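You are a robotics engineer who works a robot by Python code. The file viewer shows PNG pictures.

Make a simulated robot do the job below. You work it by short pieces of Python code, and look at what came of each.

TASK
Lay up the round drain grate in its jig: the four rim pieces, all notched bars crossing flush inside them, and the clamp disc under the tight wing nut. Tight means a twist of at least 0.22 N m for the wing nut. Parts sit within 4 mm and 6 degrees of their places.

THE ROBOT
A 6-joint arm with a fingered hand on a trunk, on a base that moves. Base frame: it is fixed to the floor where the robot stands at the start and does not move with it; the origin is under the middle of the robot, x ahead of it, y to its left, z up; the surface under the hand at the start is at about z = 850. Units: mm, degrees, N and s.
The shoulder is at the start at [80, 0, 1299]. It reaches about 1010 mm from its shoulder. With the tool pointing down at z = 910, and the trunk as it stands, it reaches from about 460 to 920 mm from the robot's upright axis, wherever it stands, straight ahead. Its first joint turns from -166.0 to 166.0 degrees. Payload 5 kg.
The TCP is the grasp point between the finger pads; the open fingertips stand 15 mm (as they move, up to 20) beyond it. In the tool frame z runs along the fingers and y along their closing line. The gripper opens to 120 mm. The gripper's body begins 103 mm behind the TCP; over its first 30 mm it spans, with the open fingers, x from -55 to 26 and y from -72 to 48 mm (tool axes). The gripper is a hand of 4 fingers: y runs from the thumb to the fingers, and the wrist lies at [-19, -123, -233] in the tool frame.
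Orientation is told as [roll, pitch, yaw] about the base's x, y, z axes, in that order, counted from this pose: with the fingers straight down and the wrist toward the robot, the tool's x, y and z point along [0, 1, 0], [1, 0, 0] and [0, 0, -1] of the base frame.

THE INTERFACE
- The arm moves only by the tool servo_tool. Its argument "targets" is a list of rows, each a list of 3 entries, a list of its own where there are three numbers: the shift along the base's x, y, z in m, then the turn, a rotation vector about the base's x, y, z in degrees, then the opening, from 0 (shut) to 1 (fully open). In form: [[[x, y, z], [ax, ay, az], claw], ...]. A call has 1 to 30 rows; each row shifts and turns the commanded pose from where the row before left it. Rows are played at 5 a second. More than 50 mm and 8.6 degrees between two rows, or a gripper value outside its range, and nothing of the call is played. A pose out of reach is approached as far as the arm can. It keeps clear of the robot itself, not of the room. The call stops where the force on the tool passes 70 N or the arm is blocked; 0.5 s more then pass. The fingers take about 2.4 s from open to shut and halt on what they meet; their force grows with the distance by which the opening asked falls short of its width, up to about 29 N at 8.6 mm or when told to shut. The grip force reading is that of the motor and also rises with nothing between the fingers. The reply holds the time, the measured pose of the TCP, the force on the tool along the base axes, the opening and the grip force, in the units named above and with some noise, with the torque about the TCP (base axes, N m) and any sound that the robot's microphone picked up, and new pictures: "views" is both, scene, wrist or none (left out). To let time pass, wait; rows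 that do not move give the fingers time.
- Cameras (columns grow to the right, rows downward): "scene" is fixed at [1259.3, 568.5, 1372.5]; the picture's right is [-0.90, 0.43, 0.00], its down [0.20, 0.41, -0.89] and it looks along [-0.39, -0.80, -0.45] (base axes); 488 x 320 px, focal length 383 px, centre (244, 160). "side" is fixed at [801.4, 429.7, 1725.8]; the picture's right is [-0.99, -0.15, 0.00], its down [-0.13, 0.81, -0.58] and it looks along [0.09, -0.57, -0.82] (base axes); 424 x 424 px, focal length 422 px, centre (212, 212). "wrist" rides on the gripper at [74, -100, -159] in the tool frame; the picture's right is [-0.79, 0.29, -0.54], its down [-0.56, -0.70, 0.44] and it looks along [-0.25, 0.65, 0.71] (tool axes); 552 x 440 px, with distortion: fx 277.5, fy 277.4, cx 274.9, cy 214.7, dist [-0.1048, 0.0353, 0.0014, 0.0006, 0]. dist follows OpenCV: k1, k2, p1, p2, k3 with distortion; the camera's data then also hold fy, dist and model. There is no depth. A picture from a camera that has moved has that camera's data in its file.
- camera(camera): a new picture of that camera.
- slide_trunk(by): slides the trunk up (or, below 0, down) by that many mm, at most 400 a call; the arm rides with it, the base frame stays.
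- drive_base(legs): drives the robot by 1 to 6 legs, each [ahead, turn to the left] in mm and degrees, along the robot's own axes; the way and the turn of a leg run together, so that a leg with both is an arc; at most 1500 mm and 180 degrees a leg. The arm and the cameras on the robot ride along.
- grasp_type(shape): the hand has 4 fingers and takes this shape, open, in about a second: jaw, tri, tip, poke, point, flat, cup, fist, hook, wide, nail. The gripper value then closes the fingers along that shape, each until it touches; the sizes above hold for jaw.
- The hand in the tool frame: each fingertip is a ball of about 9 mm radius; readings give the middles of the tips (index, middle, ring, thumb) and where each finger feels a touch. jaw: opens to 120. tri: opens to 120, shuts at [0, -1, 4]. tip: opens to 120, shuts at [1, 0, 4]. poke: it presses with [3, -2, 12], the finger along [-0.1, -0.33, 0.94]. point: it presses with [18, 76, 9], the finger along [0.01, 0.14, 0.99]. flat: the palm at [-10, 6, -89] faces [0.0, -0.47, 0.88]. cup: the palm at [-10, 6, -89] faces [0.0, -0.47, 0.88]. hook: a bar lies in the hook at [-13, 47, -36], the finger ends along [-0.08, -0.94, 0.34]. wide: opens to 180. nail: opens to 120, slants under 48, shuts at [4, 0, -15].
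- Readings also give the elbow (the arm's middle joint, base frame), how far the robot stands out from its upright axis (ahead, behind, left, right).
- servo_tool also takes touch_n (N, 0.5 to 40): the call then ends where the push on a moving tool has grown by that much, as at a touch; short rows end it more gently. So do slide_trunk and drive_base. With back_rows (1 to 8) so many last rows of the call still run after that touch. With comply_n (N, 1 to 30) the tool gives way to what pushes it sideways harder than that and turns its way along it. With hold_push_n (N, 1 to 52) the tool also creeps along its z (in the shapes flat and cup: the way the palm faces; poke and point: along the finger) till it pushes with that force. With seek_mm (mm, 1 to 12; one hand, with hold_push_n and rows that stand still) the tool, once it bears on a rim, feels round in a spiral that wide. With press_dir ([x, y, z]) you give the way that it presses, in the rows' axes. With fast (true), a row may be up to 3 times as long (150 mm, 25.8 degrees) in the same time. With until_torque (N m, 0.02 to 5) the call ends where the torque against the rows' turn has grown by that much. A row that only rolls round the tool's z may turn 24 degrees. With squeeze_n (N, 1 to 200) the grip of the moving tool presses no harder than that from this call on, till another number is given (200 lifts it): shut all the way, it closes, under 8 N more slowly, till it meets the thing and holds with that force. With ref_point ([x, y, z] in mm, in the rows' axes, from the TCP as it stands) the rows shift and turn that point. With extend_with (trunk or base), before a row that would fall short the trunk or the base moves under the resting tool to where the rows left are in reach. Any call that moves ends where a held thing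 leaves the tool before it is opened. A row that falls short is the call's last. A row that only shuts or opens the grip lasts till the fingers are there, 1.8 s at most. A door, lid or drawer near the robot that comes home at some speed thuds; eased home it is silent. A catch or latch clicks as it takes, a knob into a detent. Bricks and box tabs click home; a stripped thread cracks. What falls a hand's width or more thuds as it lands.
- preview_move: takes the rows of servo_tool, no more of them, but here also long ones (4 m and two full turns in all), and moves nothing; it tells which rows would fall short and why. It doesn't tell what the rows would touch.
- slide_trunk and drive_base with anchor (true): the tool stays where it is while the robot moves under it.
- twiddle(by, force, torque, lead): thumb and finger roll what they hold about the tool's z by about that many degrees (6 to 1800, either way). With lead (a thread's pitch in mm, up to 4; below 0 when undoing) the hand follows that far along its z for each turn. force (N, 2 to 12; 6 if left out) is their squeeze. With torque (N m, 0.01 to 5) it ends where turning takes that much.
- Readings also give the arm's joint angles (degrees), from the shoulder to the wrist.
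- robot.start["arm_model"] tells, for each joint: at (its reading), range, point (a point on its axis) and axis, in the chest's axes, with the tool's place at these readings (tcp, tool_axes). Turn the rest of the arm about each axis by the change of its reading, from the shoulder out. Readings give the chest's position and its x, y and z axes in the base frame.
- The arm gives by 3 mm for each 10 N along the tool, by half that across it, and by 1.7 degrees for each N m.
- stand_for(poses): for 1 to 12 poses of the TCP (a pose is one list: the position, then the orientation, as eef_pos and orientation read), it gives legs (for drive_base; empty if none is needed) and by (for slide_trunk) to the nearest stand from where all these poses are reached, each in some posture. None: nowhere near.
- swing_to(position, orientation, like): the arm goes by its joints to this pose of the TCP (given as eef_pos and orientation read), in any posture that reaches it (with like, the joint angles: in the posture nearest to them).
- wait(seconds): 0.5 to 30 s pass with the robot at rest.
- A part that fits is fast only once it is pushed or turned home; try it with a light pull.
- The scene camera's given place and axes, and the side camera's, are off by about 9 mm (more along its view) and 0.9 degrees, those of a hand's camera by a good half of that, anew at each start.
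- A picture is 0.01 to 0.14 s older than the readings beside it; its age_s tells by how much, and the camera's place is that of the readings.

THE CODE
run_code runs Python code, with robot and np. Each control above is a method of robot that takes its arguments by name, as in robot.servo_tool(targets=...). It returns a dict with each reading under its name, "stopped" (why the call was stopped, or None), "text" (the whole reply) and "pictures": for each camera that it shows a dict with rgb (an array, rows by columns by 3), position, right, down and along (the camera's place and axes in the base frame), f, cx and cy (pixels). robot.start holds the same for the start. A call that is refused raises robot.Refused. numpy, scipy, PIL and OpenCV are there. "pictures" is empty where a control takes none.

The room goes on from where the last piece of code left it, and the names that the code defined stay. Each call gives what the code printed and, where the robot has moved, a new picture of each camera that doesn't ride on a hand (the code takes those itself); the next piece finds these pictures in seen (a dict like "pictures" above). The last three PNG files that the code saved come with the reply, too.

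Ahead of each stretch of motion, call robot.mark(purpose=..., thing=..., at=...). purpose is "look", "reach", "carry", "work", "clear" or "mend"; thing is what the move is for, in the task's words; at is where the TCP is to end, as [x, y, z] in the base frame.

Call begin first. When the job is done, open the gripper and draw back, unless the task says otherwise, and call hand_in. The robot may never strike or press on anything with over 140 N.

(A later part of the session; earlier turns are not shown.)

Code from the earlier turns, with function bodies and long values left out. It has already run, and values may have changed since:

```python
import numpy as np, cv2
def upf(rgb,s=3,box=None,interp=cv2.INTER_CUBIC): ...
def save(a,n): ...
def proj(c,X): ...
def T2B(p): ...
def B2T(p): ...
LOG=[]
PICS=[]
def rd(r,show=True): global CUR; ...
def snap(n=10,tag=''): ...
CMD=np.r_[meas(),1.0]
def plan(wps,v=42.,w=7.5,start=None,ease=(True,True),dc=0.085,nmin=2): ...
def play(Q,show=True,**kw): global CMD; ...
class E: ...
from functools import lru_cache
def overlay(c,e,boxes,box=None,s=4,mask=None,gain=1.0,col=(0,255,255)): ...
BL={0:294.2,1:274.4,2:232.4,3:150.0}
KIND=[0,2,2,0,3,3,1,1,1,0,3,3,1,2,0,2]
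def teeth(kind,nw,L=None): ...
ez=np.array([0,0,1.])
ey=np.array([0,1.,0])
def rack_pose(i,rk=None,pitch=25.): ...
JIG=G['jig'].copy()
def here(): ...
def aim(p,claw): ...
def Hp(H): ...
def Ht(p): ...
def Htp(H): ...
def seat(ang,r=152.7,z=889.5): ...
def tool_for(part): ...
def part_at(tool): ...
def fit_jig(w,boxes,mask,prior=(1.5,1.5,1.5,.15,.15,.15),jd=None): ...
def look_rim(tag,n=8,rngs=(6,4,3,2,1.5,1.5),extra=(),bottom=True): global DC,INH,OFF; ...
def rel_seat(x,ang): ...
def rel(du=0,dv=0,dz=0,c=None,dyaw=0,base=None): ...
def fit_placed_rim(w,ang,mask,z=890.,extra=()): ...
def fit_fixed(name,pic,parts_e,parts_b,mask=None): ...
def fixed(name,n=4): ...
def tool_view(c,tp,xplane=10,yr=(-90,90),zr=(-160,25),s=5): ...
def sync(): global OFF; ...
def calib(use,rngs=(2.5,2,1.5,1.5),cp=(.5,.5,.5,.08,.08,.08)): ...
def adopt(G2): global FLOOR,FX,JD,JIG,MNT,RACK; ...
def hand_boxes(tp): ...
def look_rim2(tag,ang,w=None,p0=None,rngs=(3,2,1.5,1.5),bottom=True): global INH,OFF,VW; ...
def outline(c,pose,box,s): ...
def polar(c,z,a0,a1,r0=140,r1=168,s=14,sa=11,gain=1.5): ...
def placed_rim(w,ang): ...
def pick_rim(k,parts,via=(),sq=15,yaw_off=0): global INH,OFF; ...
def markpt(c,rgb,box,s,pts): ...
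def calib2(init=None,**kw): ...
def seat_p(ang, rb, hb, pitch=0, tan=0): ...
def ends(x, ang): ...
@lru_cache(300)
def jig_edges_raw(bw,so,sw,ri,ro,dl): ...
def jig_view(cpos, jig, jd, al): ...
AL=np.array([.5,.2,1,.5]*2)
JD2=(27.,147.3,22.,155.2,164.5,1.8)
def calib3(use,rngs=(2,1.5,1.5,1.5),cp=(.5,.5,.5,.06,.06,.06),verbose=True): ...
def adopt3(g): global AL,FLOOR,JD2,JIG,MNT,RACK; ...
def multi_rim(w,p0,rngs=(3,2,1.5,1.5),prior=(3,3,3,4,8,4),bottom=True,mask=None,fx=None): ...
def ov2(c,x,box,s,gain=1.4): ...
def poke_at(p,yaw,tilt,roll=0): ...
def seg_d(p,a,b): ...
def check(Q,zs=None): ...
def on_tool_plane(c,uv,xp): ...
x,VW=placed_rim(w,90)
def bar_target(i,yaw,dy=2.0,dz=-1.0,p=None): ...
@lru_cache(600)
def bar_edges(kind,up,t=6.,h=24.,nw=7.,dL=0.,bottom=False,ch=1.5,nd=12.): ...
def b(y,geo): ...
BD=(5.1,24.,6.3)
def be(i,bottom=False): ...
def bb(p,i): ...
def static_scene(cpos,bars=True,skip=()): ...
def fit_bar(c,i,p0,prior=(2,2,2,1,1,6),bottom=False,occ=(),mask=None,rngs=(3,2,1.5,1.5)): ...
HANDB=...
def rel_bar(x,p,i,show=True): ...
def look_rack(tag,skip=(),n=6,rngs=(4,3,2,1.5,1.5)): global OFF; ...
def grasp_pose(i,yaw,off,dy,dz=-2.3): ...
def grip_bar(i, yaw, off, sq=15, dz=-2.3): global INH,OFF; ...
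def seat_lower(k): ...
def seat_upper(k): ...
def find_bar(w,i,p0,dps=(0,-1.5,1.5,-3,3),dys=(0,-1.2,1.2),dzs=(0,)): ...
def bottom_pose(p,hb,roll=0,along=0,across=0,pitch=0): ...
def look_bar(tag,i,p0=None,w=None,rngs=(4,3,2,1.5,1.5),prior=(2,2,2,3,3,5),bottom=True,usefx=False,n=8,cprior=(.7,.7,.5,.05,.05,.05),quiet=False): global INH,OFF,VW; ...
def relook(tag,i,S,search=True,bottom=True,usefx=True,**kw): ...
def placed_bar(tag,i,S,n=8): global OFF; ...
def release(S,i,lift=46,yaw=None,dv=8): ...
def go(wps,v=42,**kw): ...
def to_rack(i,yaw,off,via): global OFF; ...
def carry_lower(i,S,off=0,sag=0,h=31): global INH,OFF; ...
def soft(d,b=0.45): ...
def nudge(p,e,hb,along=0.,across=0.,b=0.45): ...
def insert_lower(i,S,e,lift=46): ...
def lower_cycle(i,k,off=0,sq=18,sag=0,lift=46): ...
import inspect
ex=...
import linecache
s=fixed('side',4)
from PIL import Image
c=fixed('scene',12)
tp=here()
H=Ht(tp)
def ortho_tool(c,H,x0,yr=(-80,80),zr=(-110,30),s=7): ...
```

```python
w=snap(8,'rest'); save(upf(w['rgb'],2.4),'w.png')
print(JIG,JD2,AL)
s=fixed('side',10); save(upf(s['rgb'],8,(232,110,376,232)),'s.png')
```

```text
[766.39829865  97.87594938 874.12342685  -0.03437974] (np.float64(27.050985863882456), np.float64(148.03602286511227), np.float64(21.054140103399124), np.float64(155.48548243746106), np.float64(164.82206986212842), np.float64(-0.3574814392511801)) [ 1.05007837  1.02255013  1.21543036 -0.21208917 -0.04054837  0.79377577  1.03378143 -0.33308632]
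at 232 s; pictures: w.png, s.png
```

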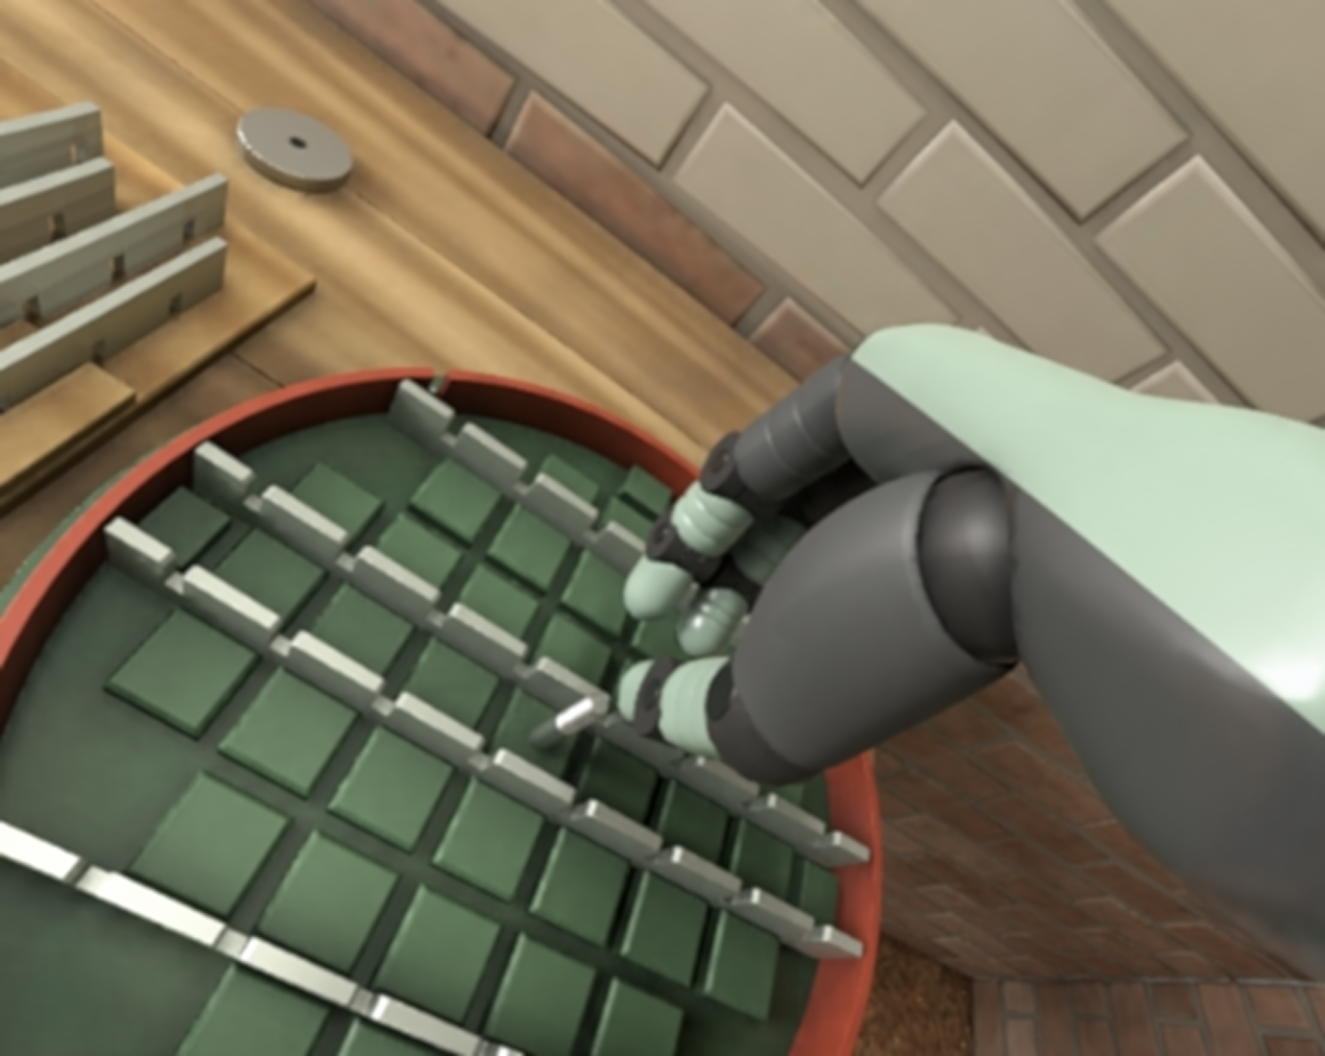

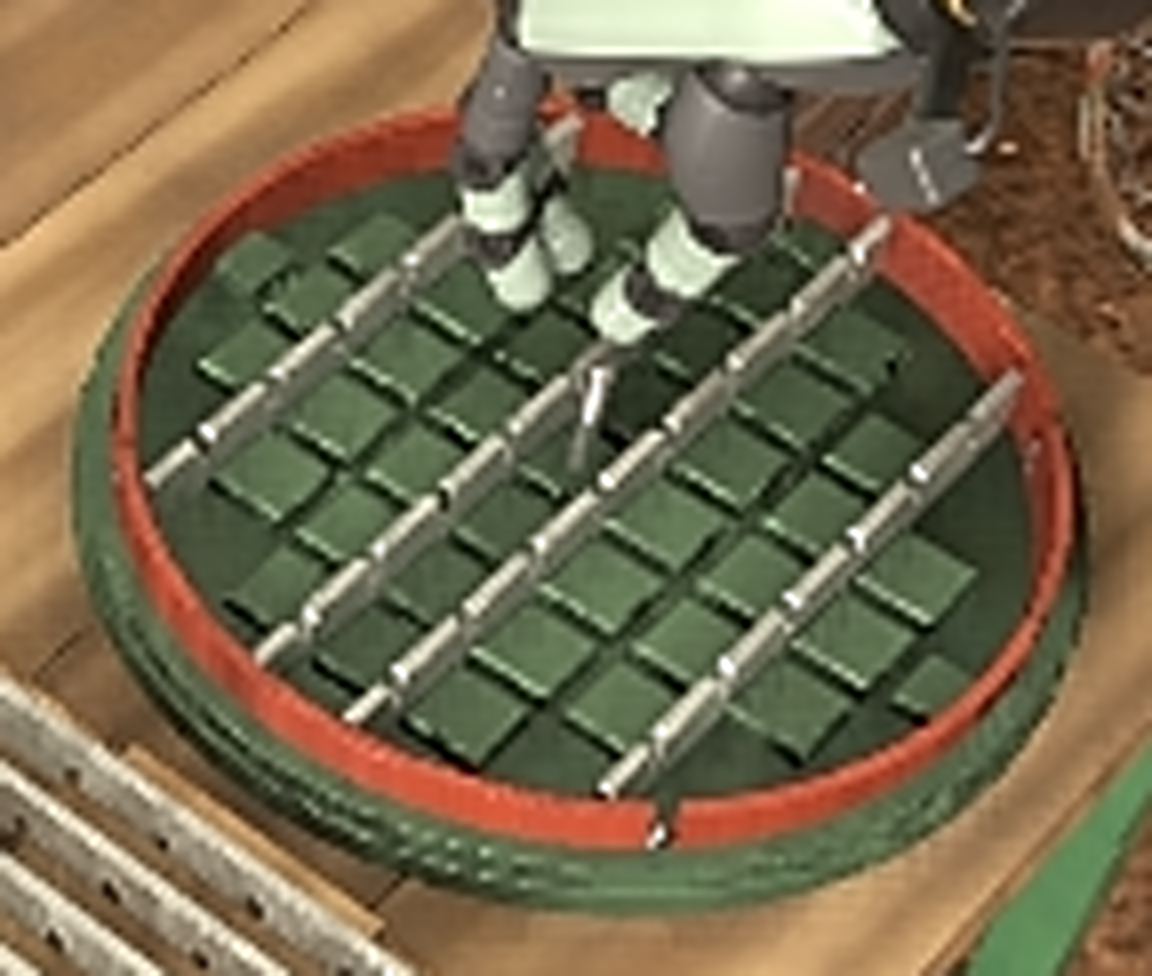

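```python
def fetch_lower(i,k,off=0,sq=18,sag=0,dz=-2.3):
    c=CMD.copy(); p=rack_pose(i); zt=max(945,c[2]+4)
    to_rack(i,90,off,[[c[0]*.55+p[0]*.45,c[1]*.5+p[1]*.5-20,zt,42,0,0],[p[0]+off,p[1]-40,936,85,0,0]])
    grip_bar(i,90,off,sq=sq,dz=dz)
    S=seat_lower(k); x,e=carry_lower(i,S,off,sag)
    return S,x,e
S,x,e=fetch_lower(4,126,0,16,0,-1.4)
print(CUR['fingertips'],CUR['finger_force'])
save(overlay(VW[0][0],VW[0][1],VW[0][2],s=2.4,mask=HANDB),'w.png')
```

```text
n 16 q4min 79 q6min -91 arm-over-bench 167 fan 91 err 0.0
hover [-1.2  -0.56 18.97 -0.36  0.1   0.2 ] cam [-0.13  1.67 -0.04] 335 0.18 thumb [-0.7, -14.5, 3.1]
down [-0.13  0.11 -0.42  0.18  0.02 -0.37] F [0.2 0.  0.2] None
t 238.7 pose [753.69, 580.31, 884.7, 89.75, -0.0, -0.3] err [0.43, 1.26, -0.35, -0.19, 0.1, -0.1] F [-0.5, 0.9, -1.0] M [0.03, -0.01, -0.01] gap 6.3 ff 15.8 tips [10.4, 11.3, 3.9] [-0.1, -8.5, 1.5] ['mean force: [0.24, 0.39, -0.38]', 'touch: [[10.5, 3.3, 4.3], [-11.6, 3.6, 3.1], -, [0.0, -0.5, 3.6]]']
grip4 bar [751.68 582.35 887.22  -0.51   0.03  -3.54] n 36 med 0.15 cam [-0.63  0.69 -0.25] inhand [ 0.8  1.6 -1.8]
n 20 q4min 76 q6min -90 arm-over-bench 160 fan 98 err 0.0
over4 bar [891.4   97.56 922.13 -88.14  -0.81  -2.55] n 39 med 0.19 cam [-0.12  0.3   0.66] inhand [ 0.4  1.7 -1.6]
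   along 0.43 across [-4.46 -2.    0.45] height [30.1 31.1 32.2] roll -2.6
[[10.3, 10.4, 4.2], [-11.9, 10.9, 4.2], [-32.7, -4.9, -77.4], [-0.1, -8.5, 1.5]] 16.0
at 243 s; pictures: scene, side, w.png
```

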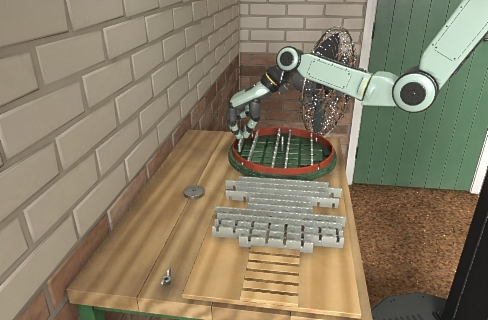

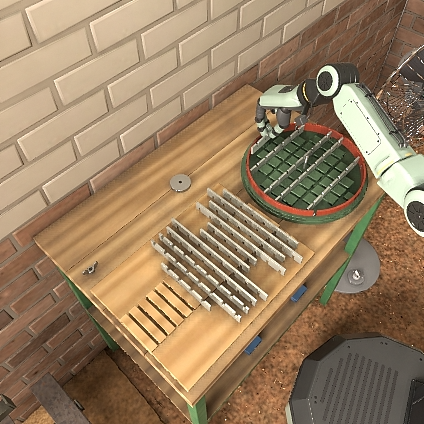

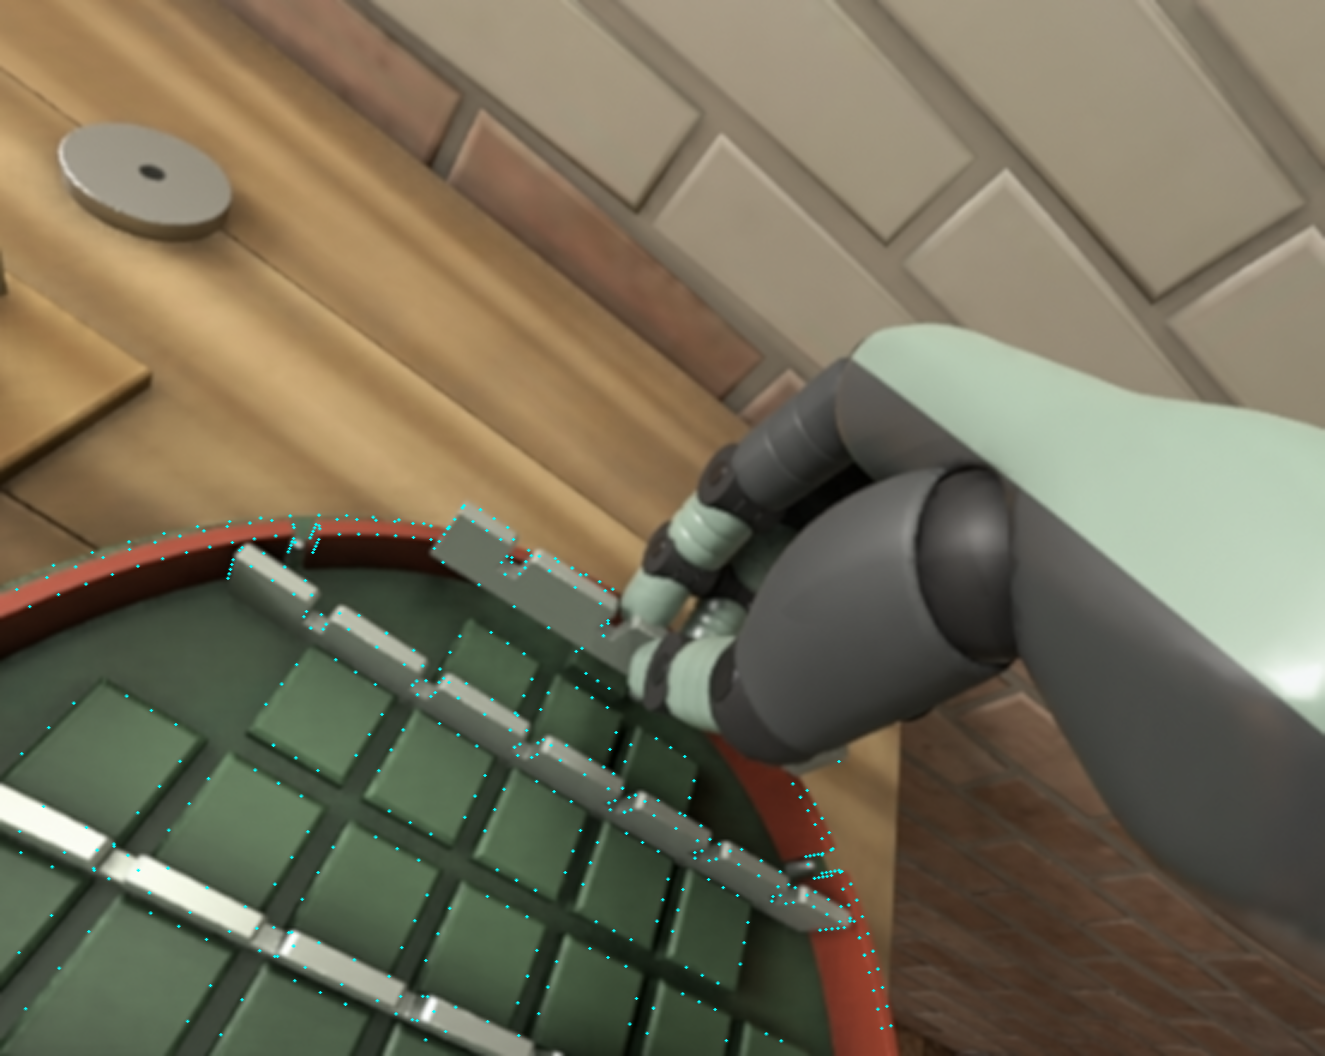

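```python
def closeups(pt,hw=(75,28,28),name='w.png',sc=(5,12,12)):
    ims=[]
    for k,(c,e_,bx,m) in enumerate(VW):
        p=proj(c,T2B(np.array(pt[:3],float)))[0]; h=hw[k]; H_,W_=c['rgb'].shape[:2]
        box=(int(np.clip(p[0]-h*1.3,0,W_-2.6*h)),int(np.clip(p[1]-h,0,H_-2*h))); box=box+(box[0]+int(2.6*h),box[1]+2*h)
        ims.append(overlay(c,e_,bx,box,sc[k],m))
    save(ims[0],name)
    if len(ims)>1: save(np.hstack([cv2.resize(a,(760,585)) for a in ims[1:]]),'f.png')
closeups(x,hw=(85,30,30),sc=(6,10,10))
print(PICS[-1]['resk'])
```

```text
{0: 0.14, 2: 0.08, 3: 0.51, 4: 0.36, 5: 0.12, 6: 0.3}
at 243 s; pictures: w.png, f.png
```

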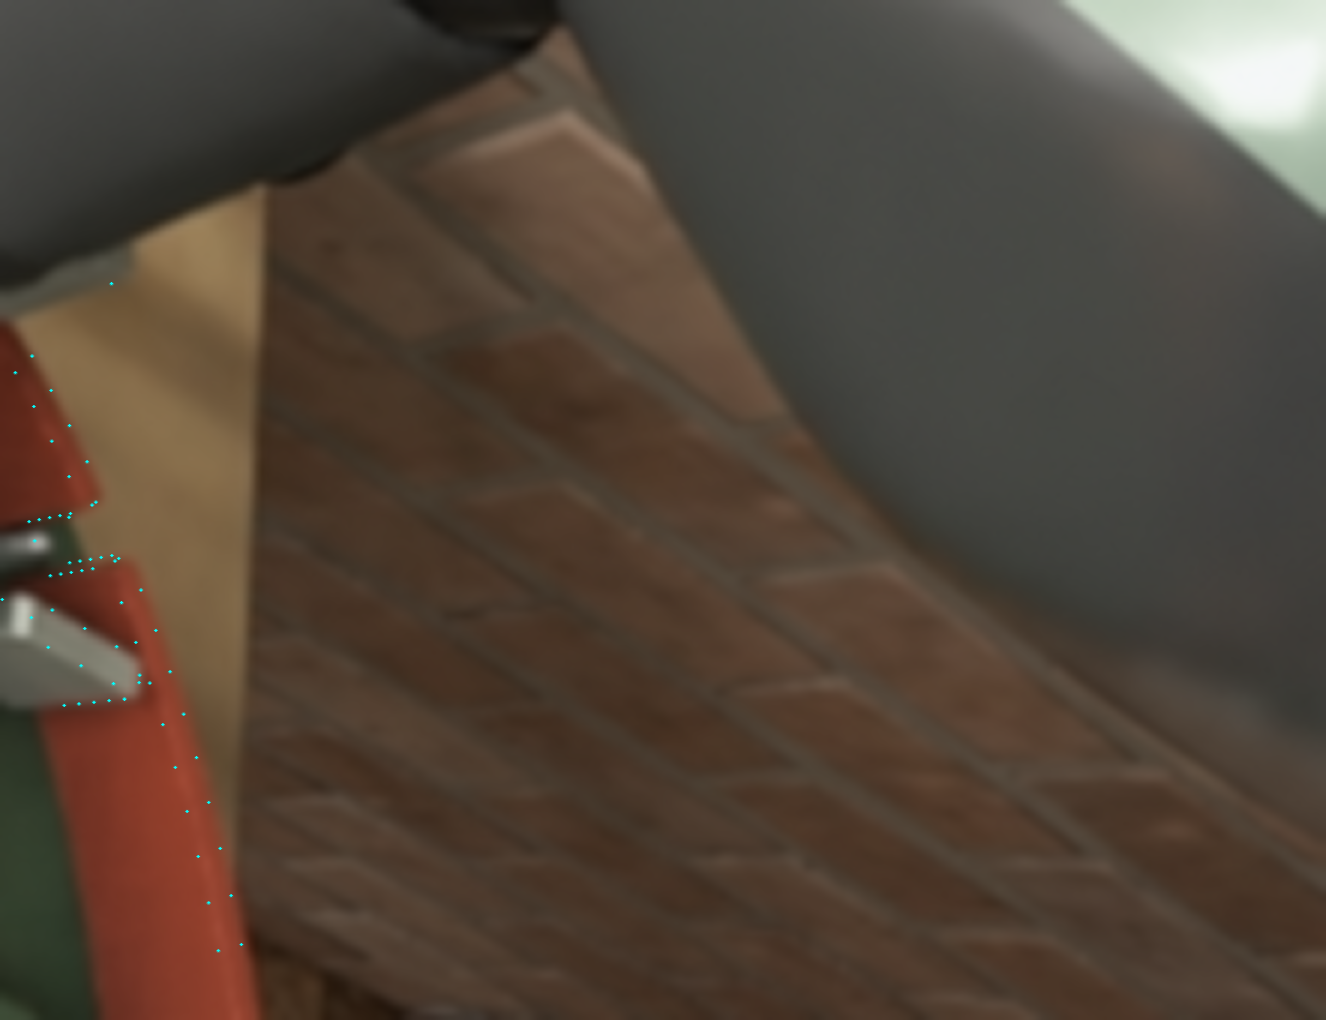

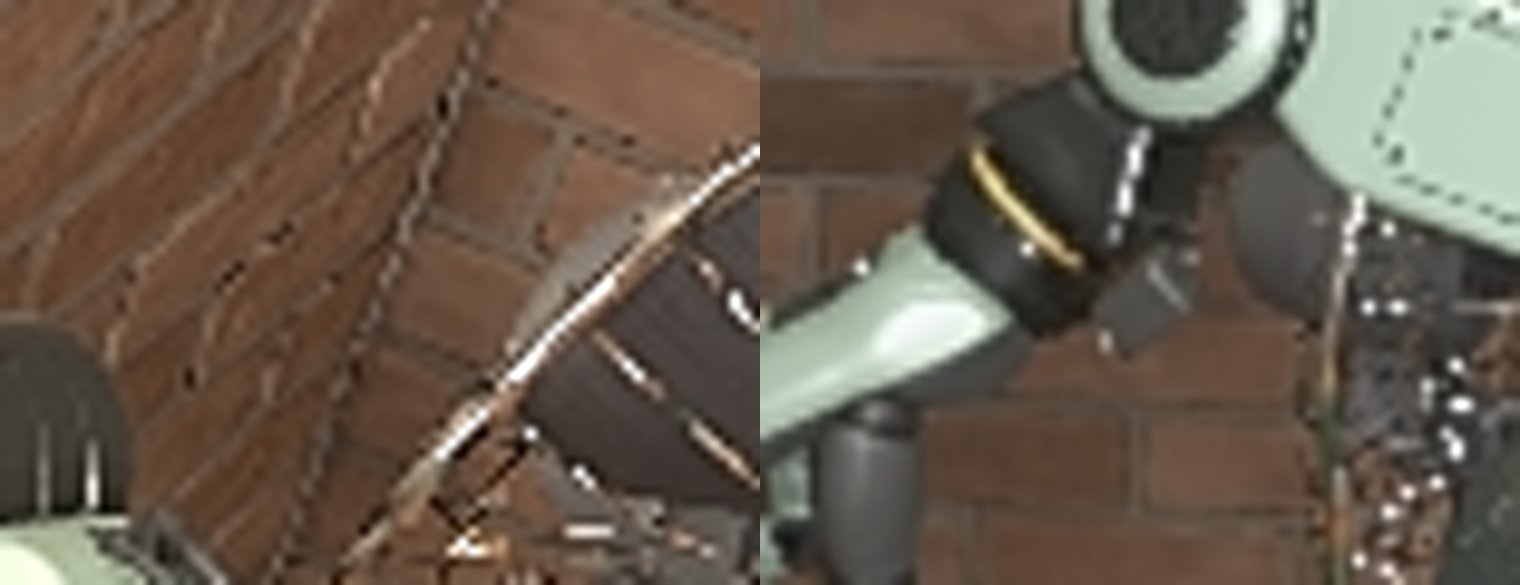

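```python
def closeups(pt,hw=(85,30,30),name='w.png',sc=(6,10,10)):
    ims=[]
    for k,(c,e_,bx,m) in enumerate(VW):
        p=proj(c,np.array(pt[:3],float))[0]; h=hw[k]; H_,W_=c['rgb'].shape[:2]
        box=(int(np.clip(p[0]-h*1.3,0,W_-2.6*h)),int(np.clip(p[1]-h,0,H_-2*h))); box=box+(box[0]+int(2.6*h),box[1]+2*h)
        ims.append(overlay(c,e_,bx,box,sc[k],m))
    save(ims[0],name)
    if len(ims)>1: save(np.hstack([cv2.resize(a,(760,585)) for a in ims[1:]]),'f.png')
closeups(x)
```

```text
at 243 s; pictures: w.png, f.png
```

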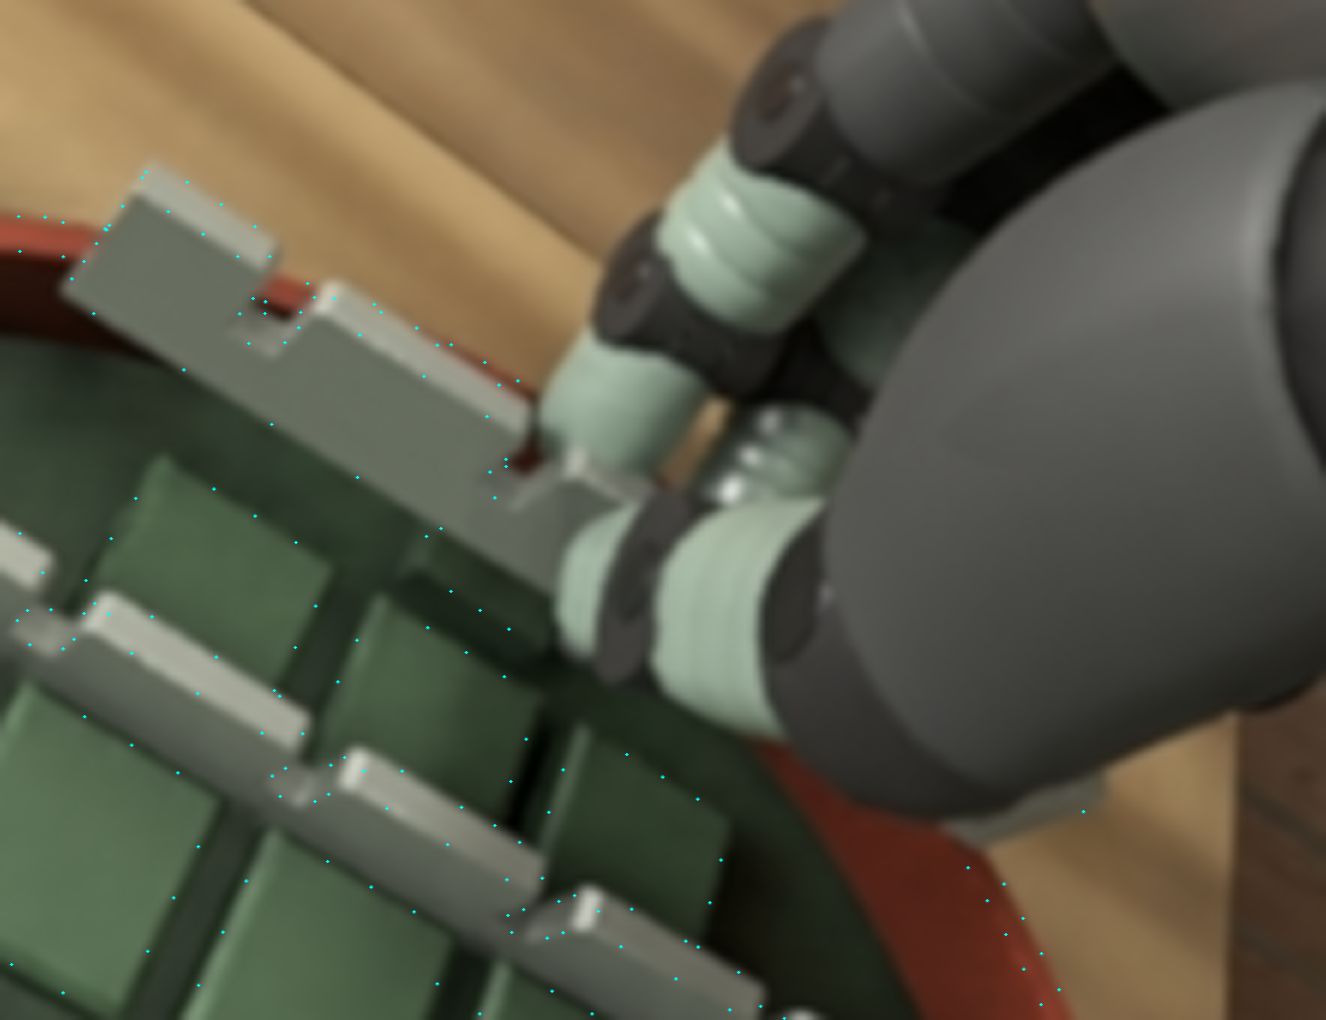

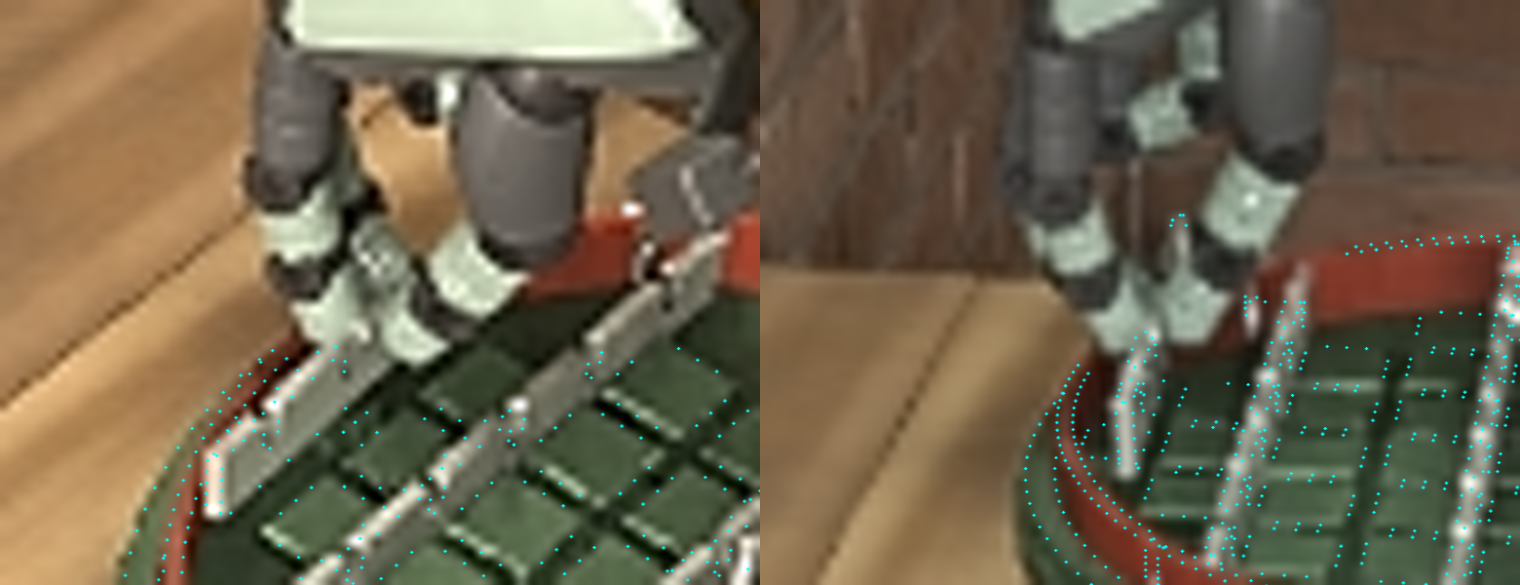

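```python
w=PICS[-1]
im=np.ascontiguousarray(upf(w['rgb'],4,(170,170,450,400)))
cs,_=cv2.findContours(HANDB.astype(np.uint8),cv2.RETR_EXTERNAL,cv2.CHAIN_APPROX_NONE)
for c_ in cs:
    for p in (c_[:,0,:]-[170,170]+.5)*4-.5: cv2.circle(im,(int(p[0]),int(p[1])),1,(255,255,0),-1)
for X in range(180,450,20): cv2.putText(im,str(X),((X-170)*4-10,12),0,.4,(0,255,255),1); cv2.line(im,((X-170)*4,14),((X-170)*4,22),(0,255,255))
for Y in range(180,400,20): cv2.putText(im,str(Y),(2,(Y-170)*4+4),0,.4,(0,255,255),1)
save(im,'w.png')
```

```text
at 243 s; pictures: w.png
```

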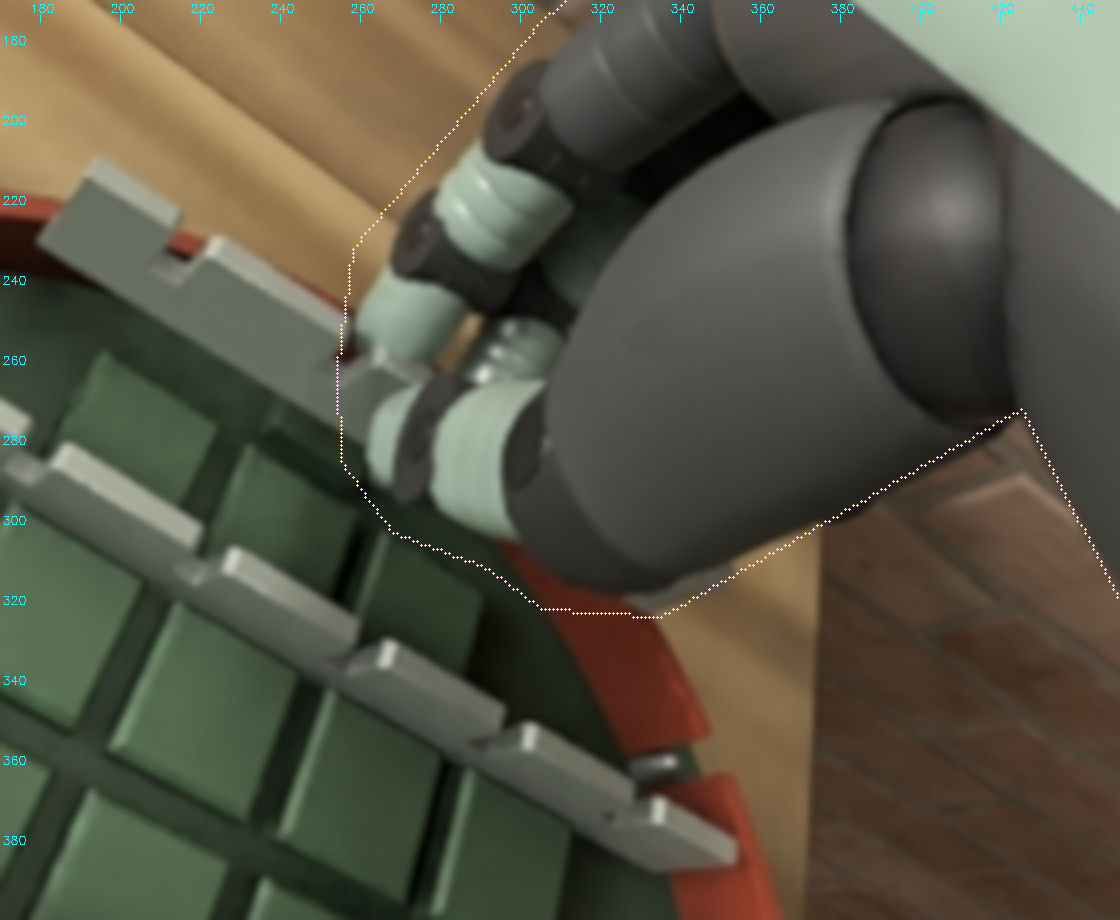

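```python
HANDW=HANDB.copy()
m=np.zeros(HANDB.shape,np.uint8)
poly=np.array([(552,440),(478,440),(452,322),(427,279),(376,302),(352,312.5),(341,316),(332,320.5),(320,321),(308,317),(298,309),(288,306),(277,299),(267,298),(259,287),(258,275),(256,257),(256,247),(264,237),(266,227),(275,215),(283,206),(287,198),(303,175),(345,140),(380,128),(552,160)],np.float32)
cv2.fillPoly(m,[np.round(poly).astype(np.int32)],1); HANDT=m.astype(bool)
@lru_cache(60)
def bar_edges2(kind,up,bottom):
    t,h,nw=BD; dL=0.5; ch=1.3; nd=12.5
    e=E(); xs,b,L=teeth(kind,nw,BL[kind]+dL); zn=-nd if up else -(h-nd); sz=1 if up else -1; m=2 if kind==3 else 1
    for s in (-1,1):
        y=s*t/2
        if up:
            for a0,a1 in b:
                if a1-a0>10: e.line([a0+3,y,0],[a1-3,y,0],ez,s*ey,3*m,0)
            if bottom: e.line([-L/2,y,-h],[L/2,y,-h],-ez,s*ey,int(L/12)*m+m,2,0.03)
        else:
            e.line([-L/2,y,0],[L/2,y,0],ez,s*ey,int(L/10)*m,0,0.03)
            if bottom:
                for a0,a1 in b:
                    if a1-a0>10: e.line([a0+3,y,-h],[a1-3,y,-h],-ez,s*ey,3*m,2)
        for q in (-1,1):
            e.line([q*L/2,y,0],[q*L/2,y,-h*(1 if bottom else 0.7)],q*ex,s*ey,5*m,3,0.12)
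            for x_ in xs:
                z0,z1=(-3,zn+2) if up else (zn-2,-h+3)
                e.line([x_+q*nw/2,y,z0],[x_+q*nw/2,y,z1],-q*ex,s*ey,2,4,0.25)
        for x_ in xs: e.line([x_-nw/2,y,zn],[x_+nw/2,y,zn],sz*ez,s*ey,1,6)
    for q in (-1,1):
        e.line([q*L/2,-t/2,0],[q*L/2,t/2,0],q*ex,ez,2,3,0.4)
        if up:
            for x_ in xs:
                e.line([x_+q*(nw/2+ch),-t/2,0],[x_+q*(nw/2+ch),t/2,0],ez,ez,1,5)
                e.line([x_+q*nw/2,-t/2,zn],[x_+q*nw/2,t/2,zn],ez,ez*0.01-q*ex,1,7)
    return e.done()
def be(i,bottom=False): return bar_edges2(KIND[i],i<8,bottom)
print(BD)
HANDB=HANDT
w=PICS[-1]
for dy in (0,-2):
  for dp in (0,1.5):
    p0=x.copy(); p0[3]+=dy; p0[4]+=dp
    x2=look_bar('re',4,p0=p0,w=w,rngs=(4,3,2,1.5,1.5,1.25),usefx=True); e2=rel_bar(x2,S,4); print(w['resk'])
closeups(x2)
```

```text
(5.1, 24.0, 6.3)
re bar [891.54  97.55 922.06 -88.14  -0.94  -2.65] n 74 med 0.13 cam [-0.11  0.3   0.66] inhand [ 0.4  1.9 -1.5]
   along 0.49 across [-4.37 -1.91  0.55] height [29.8 31.1 32.3] roll -2.7
{0: 0.1, 2: 0.05, 3: 0.23, 4: 0.37, 5: 0.13, 6: 0.31}
re bar [891.51  97.56 922.06 -88.14  -0.89  -2.6 ] n 74 med 0.13 cam [-0.11  0.29  0.66] inhand [ 0.4  1.8 -1.5]
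   along 0.46 across [-4.38 -1.92  0.54] height [29.9 31.  32.2] roll -2.6
{0: 0.1, 2: 0.06, 3: 0.23, 4: 0.39, 5: 0.14, 6: 0.31}
re bar [891.51  97.57 922.08 -88.16  -0.94  -2.64] n 74 med 0.14 cam [-0.12  0.3   0.66] inhand [ 0.4  1.8 -1.5]
   along 0.46 across [-4.37 -1.93  0.5 ] height [29.8 31.1 32.3] roll -2.6
{0: 0.1, 2: 0.05, 3: 0.21, 4: 0.43, 5: 0.18, 6: 0.31}
re bar [892.1   97.11 921.77 -88.32   1.71  -5.54] n 47 med 0.25 cam [-0.13  0.3   0.65] inhand [-0.   2.4 -1.2]
   along -0.15 across [-4.81 -2.59 -0.37] height [33.1 30.9 28.6] roll -5.5
{0: 1.41, 2: 0.38, 3: 0.16, 4: 0.19, 5: 0.38, 6: 0.4}
at 243 s; pictures: w.png, f.png
```

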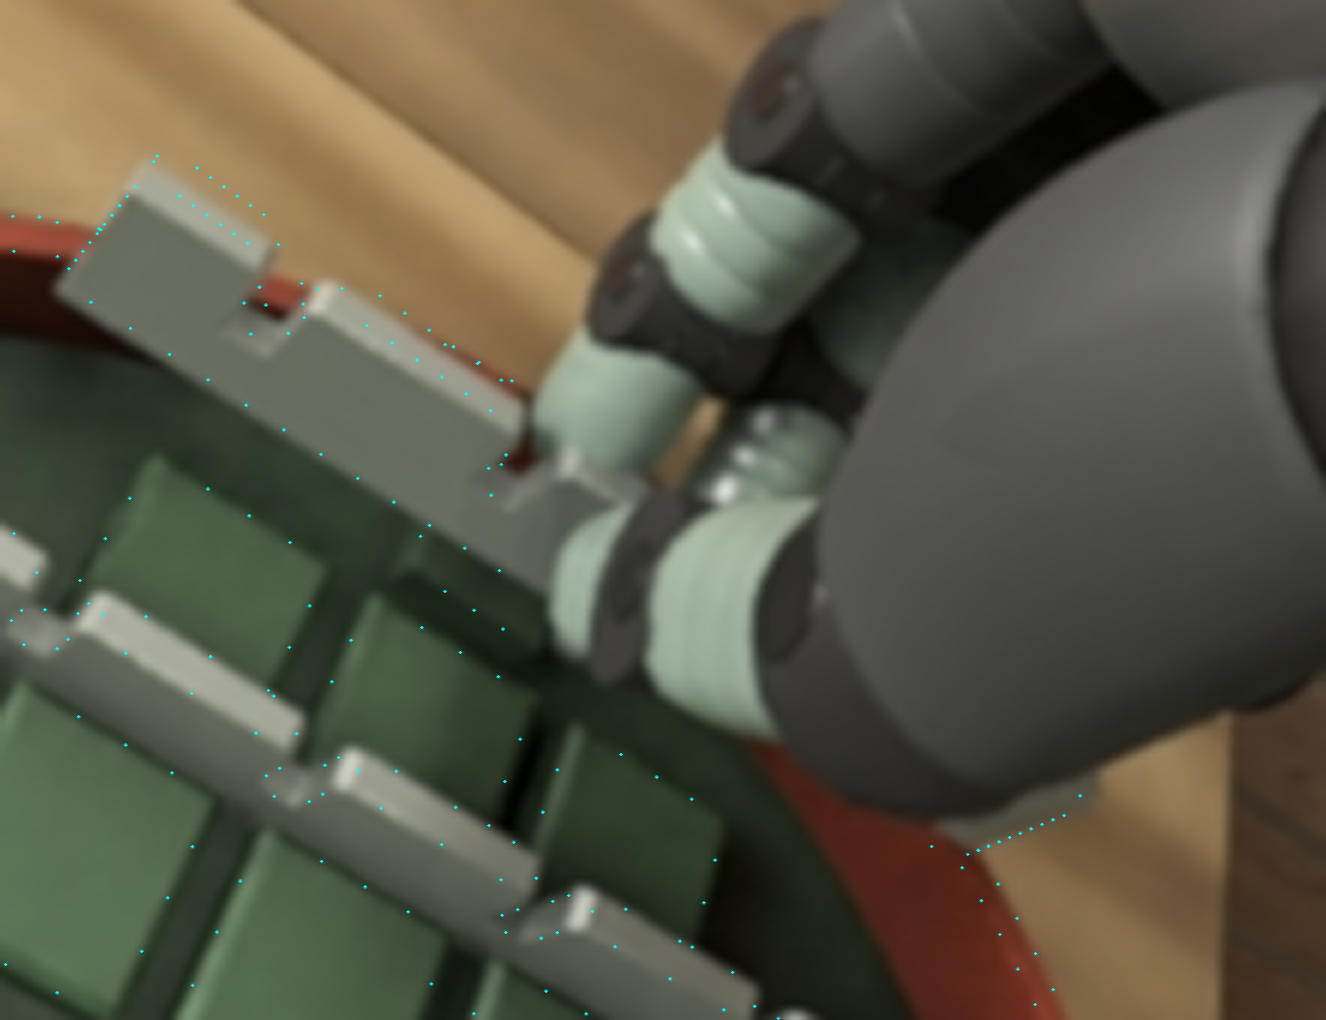

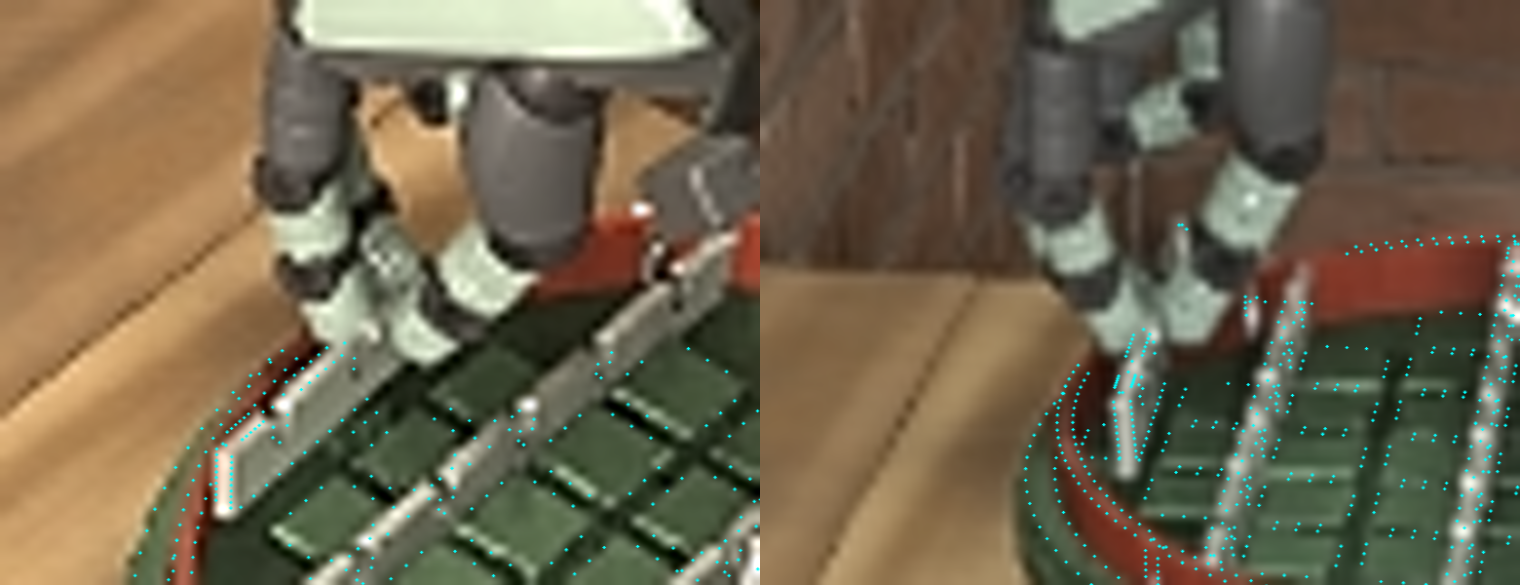

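```python
x=look_bar('re',4,p0=x,w=w,rngs=(3,2,1.5,1.5,1.25),usefx=True); e=rel_bar(x,S,4)
def lineup(i,S,e,inw=0.,tol=1.3,hb=26.0):
    L=BL[KIND[i]]/2
    ok=lambda e: abs(e['along'])<0.9 and np.abs(e['across']-inw).max()<tol and abs(e['roll'])<3.2 and abs(e['pitch'])<1.3
    x=None
    for k in range(3):
        if ok(e): break
        if abs(e['roll'])>2.6 or abs(e['pitch'])>0.8:
            g=aim(tool_for(bottom_pose(S,hb+.5,np.clip(e['roll'],-1.2,1.2),0,inw,0)),0)
        else: g=nudge(S,e,hb-.7+abs(np.radians(e['pitch']))*L,0,inw)
        play(plan([g],v=2.5,w=1.6,nmin=2),show=False); x,e=relook('line%d'%i,i,S,dps=(0,-1,1),dys=(0,))
    assert ok(e)
    return e
e=lineup(4,S,e,-0.5)
top=abs(np.radians(e['pitch']))*75
g1=nudge(S,e,min(e['h'][1],25+top)-0.5,0,-.4); g2=nudge(S,e,10+top,0,-.3)
r=play(plan([g1,g2],v=4.5,nmin=3),touch_n=3.5,show=False); print(r['stopped'],B2T(r['contact_force'])); x,e=relook('low4',4,S,dps=(0,-1,1),dys=(0,))
closeups(x)
```

```text
re bar [891.51  97.56 922.08 -88.14  -0.92  -2.63] n 74 med 0.15 cam [-0.11  0.3   0.66] inhand [ 0.4  1.8 -1.5]
   along 0.47 across [-4.38 -1.92  0.53] height [29.9 31.1 32.3] roll -2.6
line4 bar [892.25  96.84 916.81 -90.05  -0.19  -1.53] n 74 med 0.11 cam [-0.62 -0.13  0.22] inhand [ 0.3  1.9 -1.6]
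   along 0.85 across [-0.7  -0.74 -0.77] height [25.5 25.8 26. ] roll -1.5
None [ 0.68864289  0.58802294 -1.2       ]
low4 bar [891.5   97.63 901.73 -89.99   0.08  -1.34] n 74 med 0.13 cam [-0.05 -0.58  1.33] inhand [ 0.8  1.2 -2.5]
   along -0.06 across [-1.45 -1.41 -1.37] height [10.8 10.7 10.6] roll -1.3
at 246 s; pictures: scene, side, w.png, f.png
```

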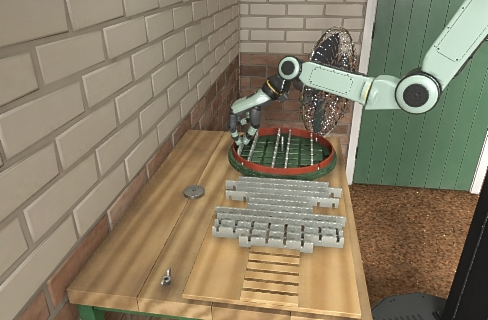

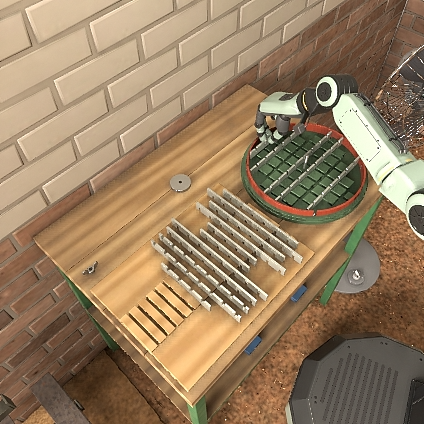

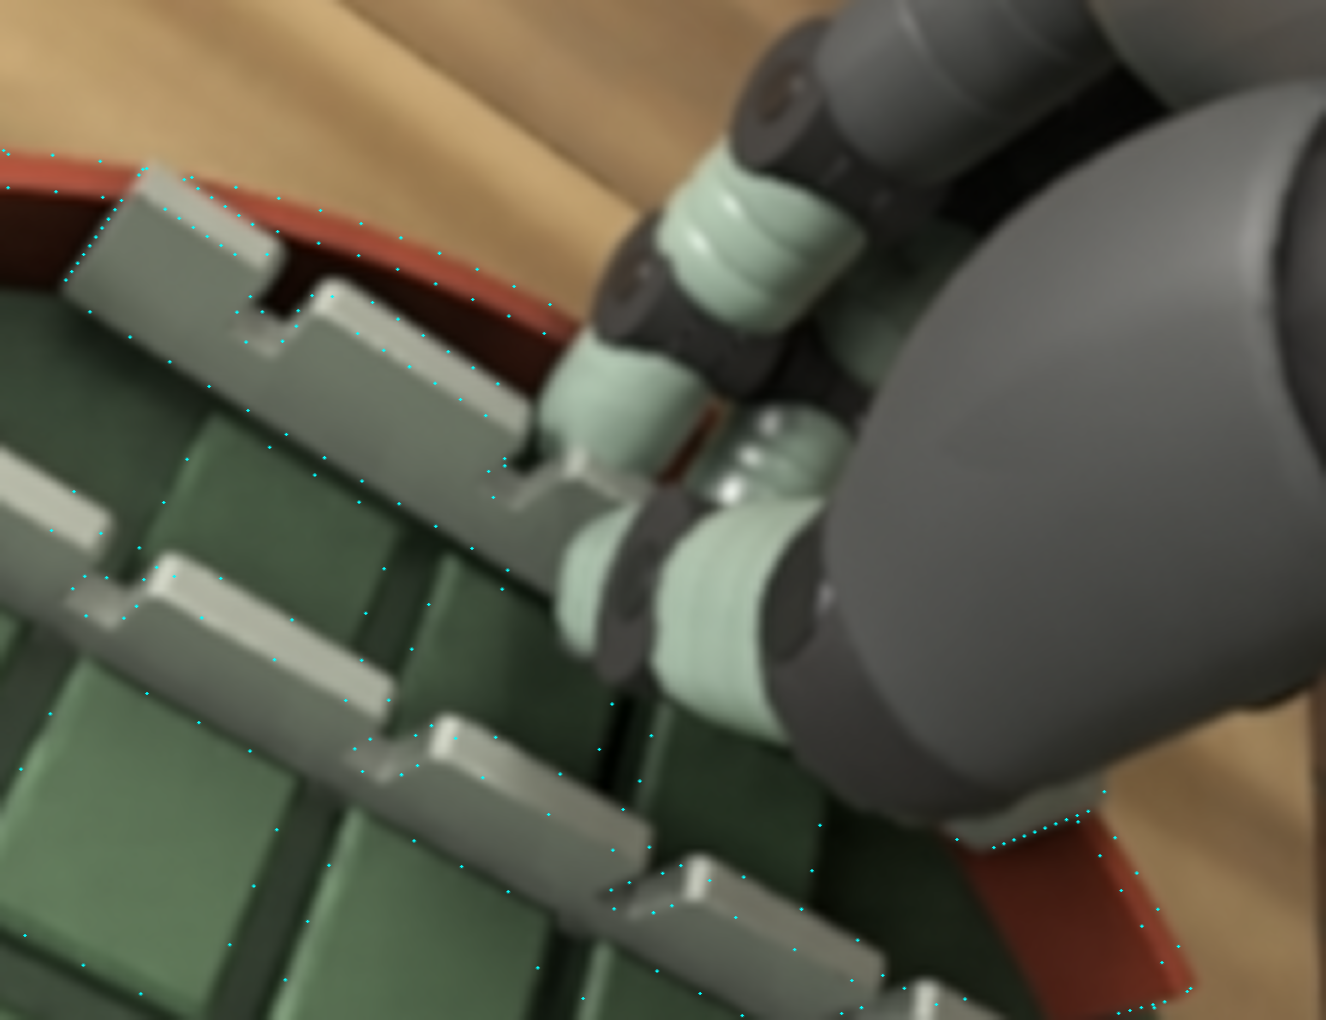

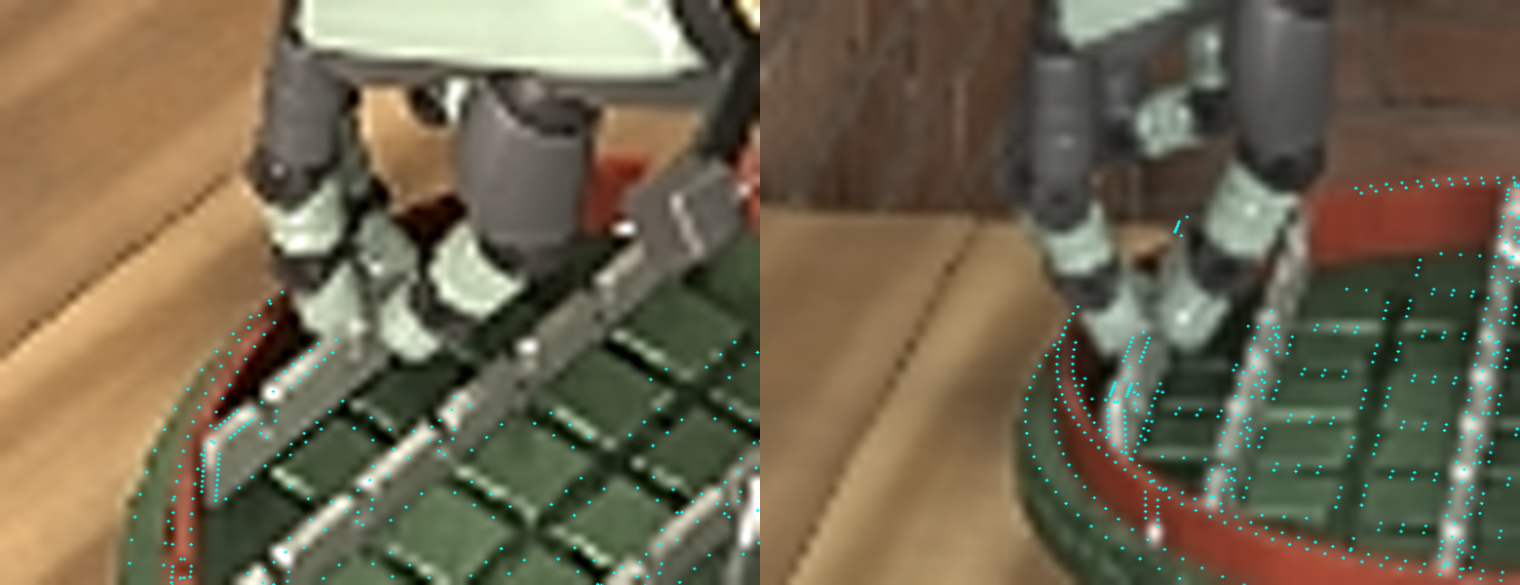

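```python
g1=nudge(S,e,8.2,0,-0.3); g2=nudge(S,e,3.6,0,-0.3)
r=play(plan([g1,g2],v=2.6,nmin=3,ease=(False,True)),touch_n=3,show=False); print('F',B2T(r['contact_force']).round(1),r['stopped'],[l for l in r['text'].split('\n') if 'touch' in l])
x,e=relook('seat4',4,S,dps=(0,1,-1),dys=(0,),bottom=False)
closeups(x)
```

```text
F [-0.3 -0.2 -1.5] stopped in row 4: the force on the tool changed by as much as was asked; the commanded pose now lies on the row's line, as far along as the tool got ['touch: [[11.2, 4.6, 4.0], [-12.5, 4.6, 3.4], -, [-0.3, -1.0, 2.2]]']
seat4 bar [892.45  98.16 898.32 -89.67  -0.1   -0.01] n 59 med 0.15 cam [-0.33  0.68  0.45] inhand [ 0.9  1.  -2.9]
   along -0.51 across [-0.37  0.09  0.55] height [7.1 7.3 7.4] roll -0.0
at 248 s; pictures: scene, side, w.png, f.png
```

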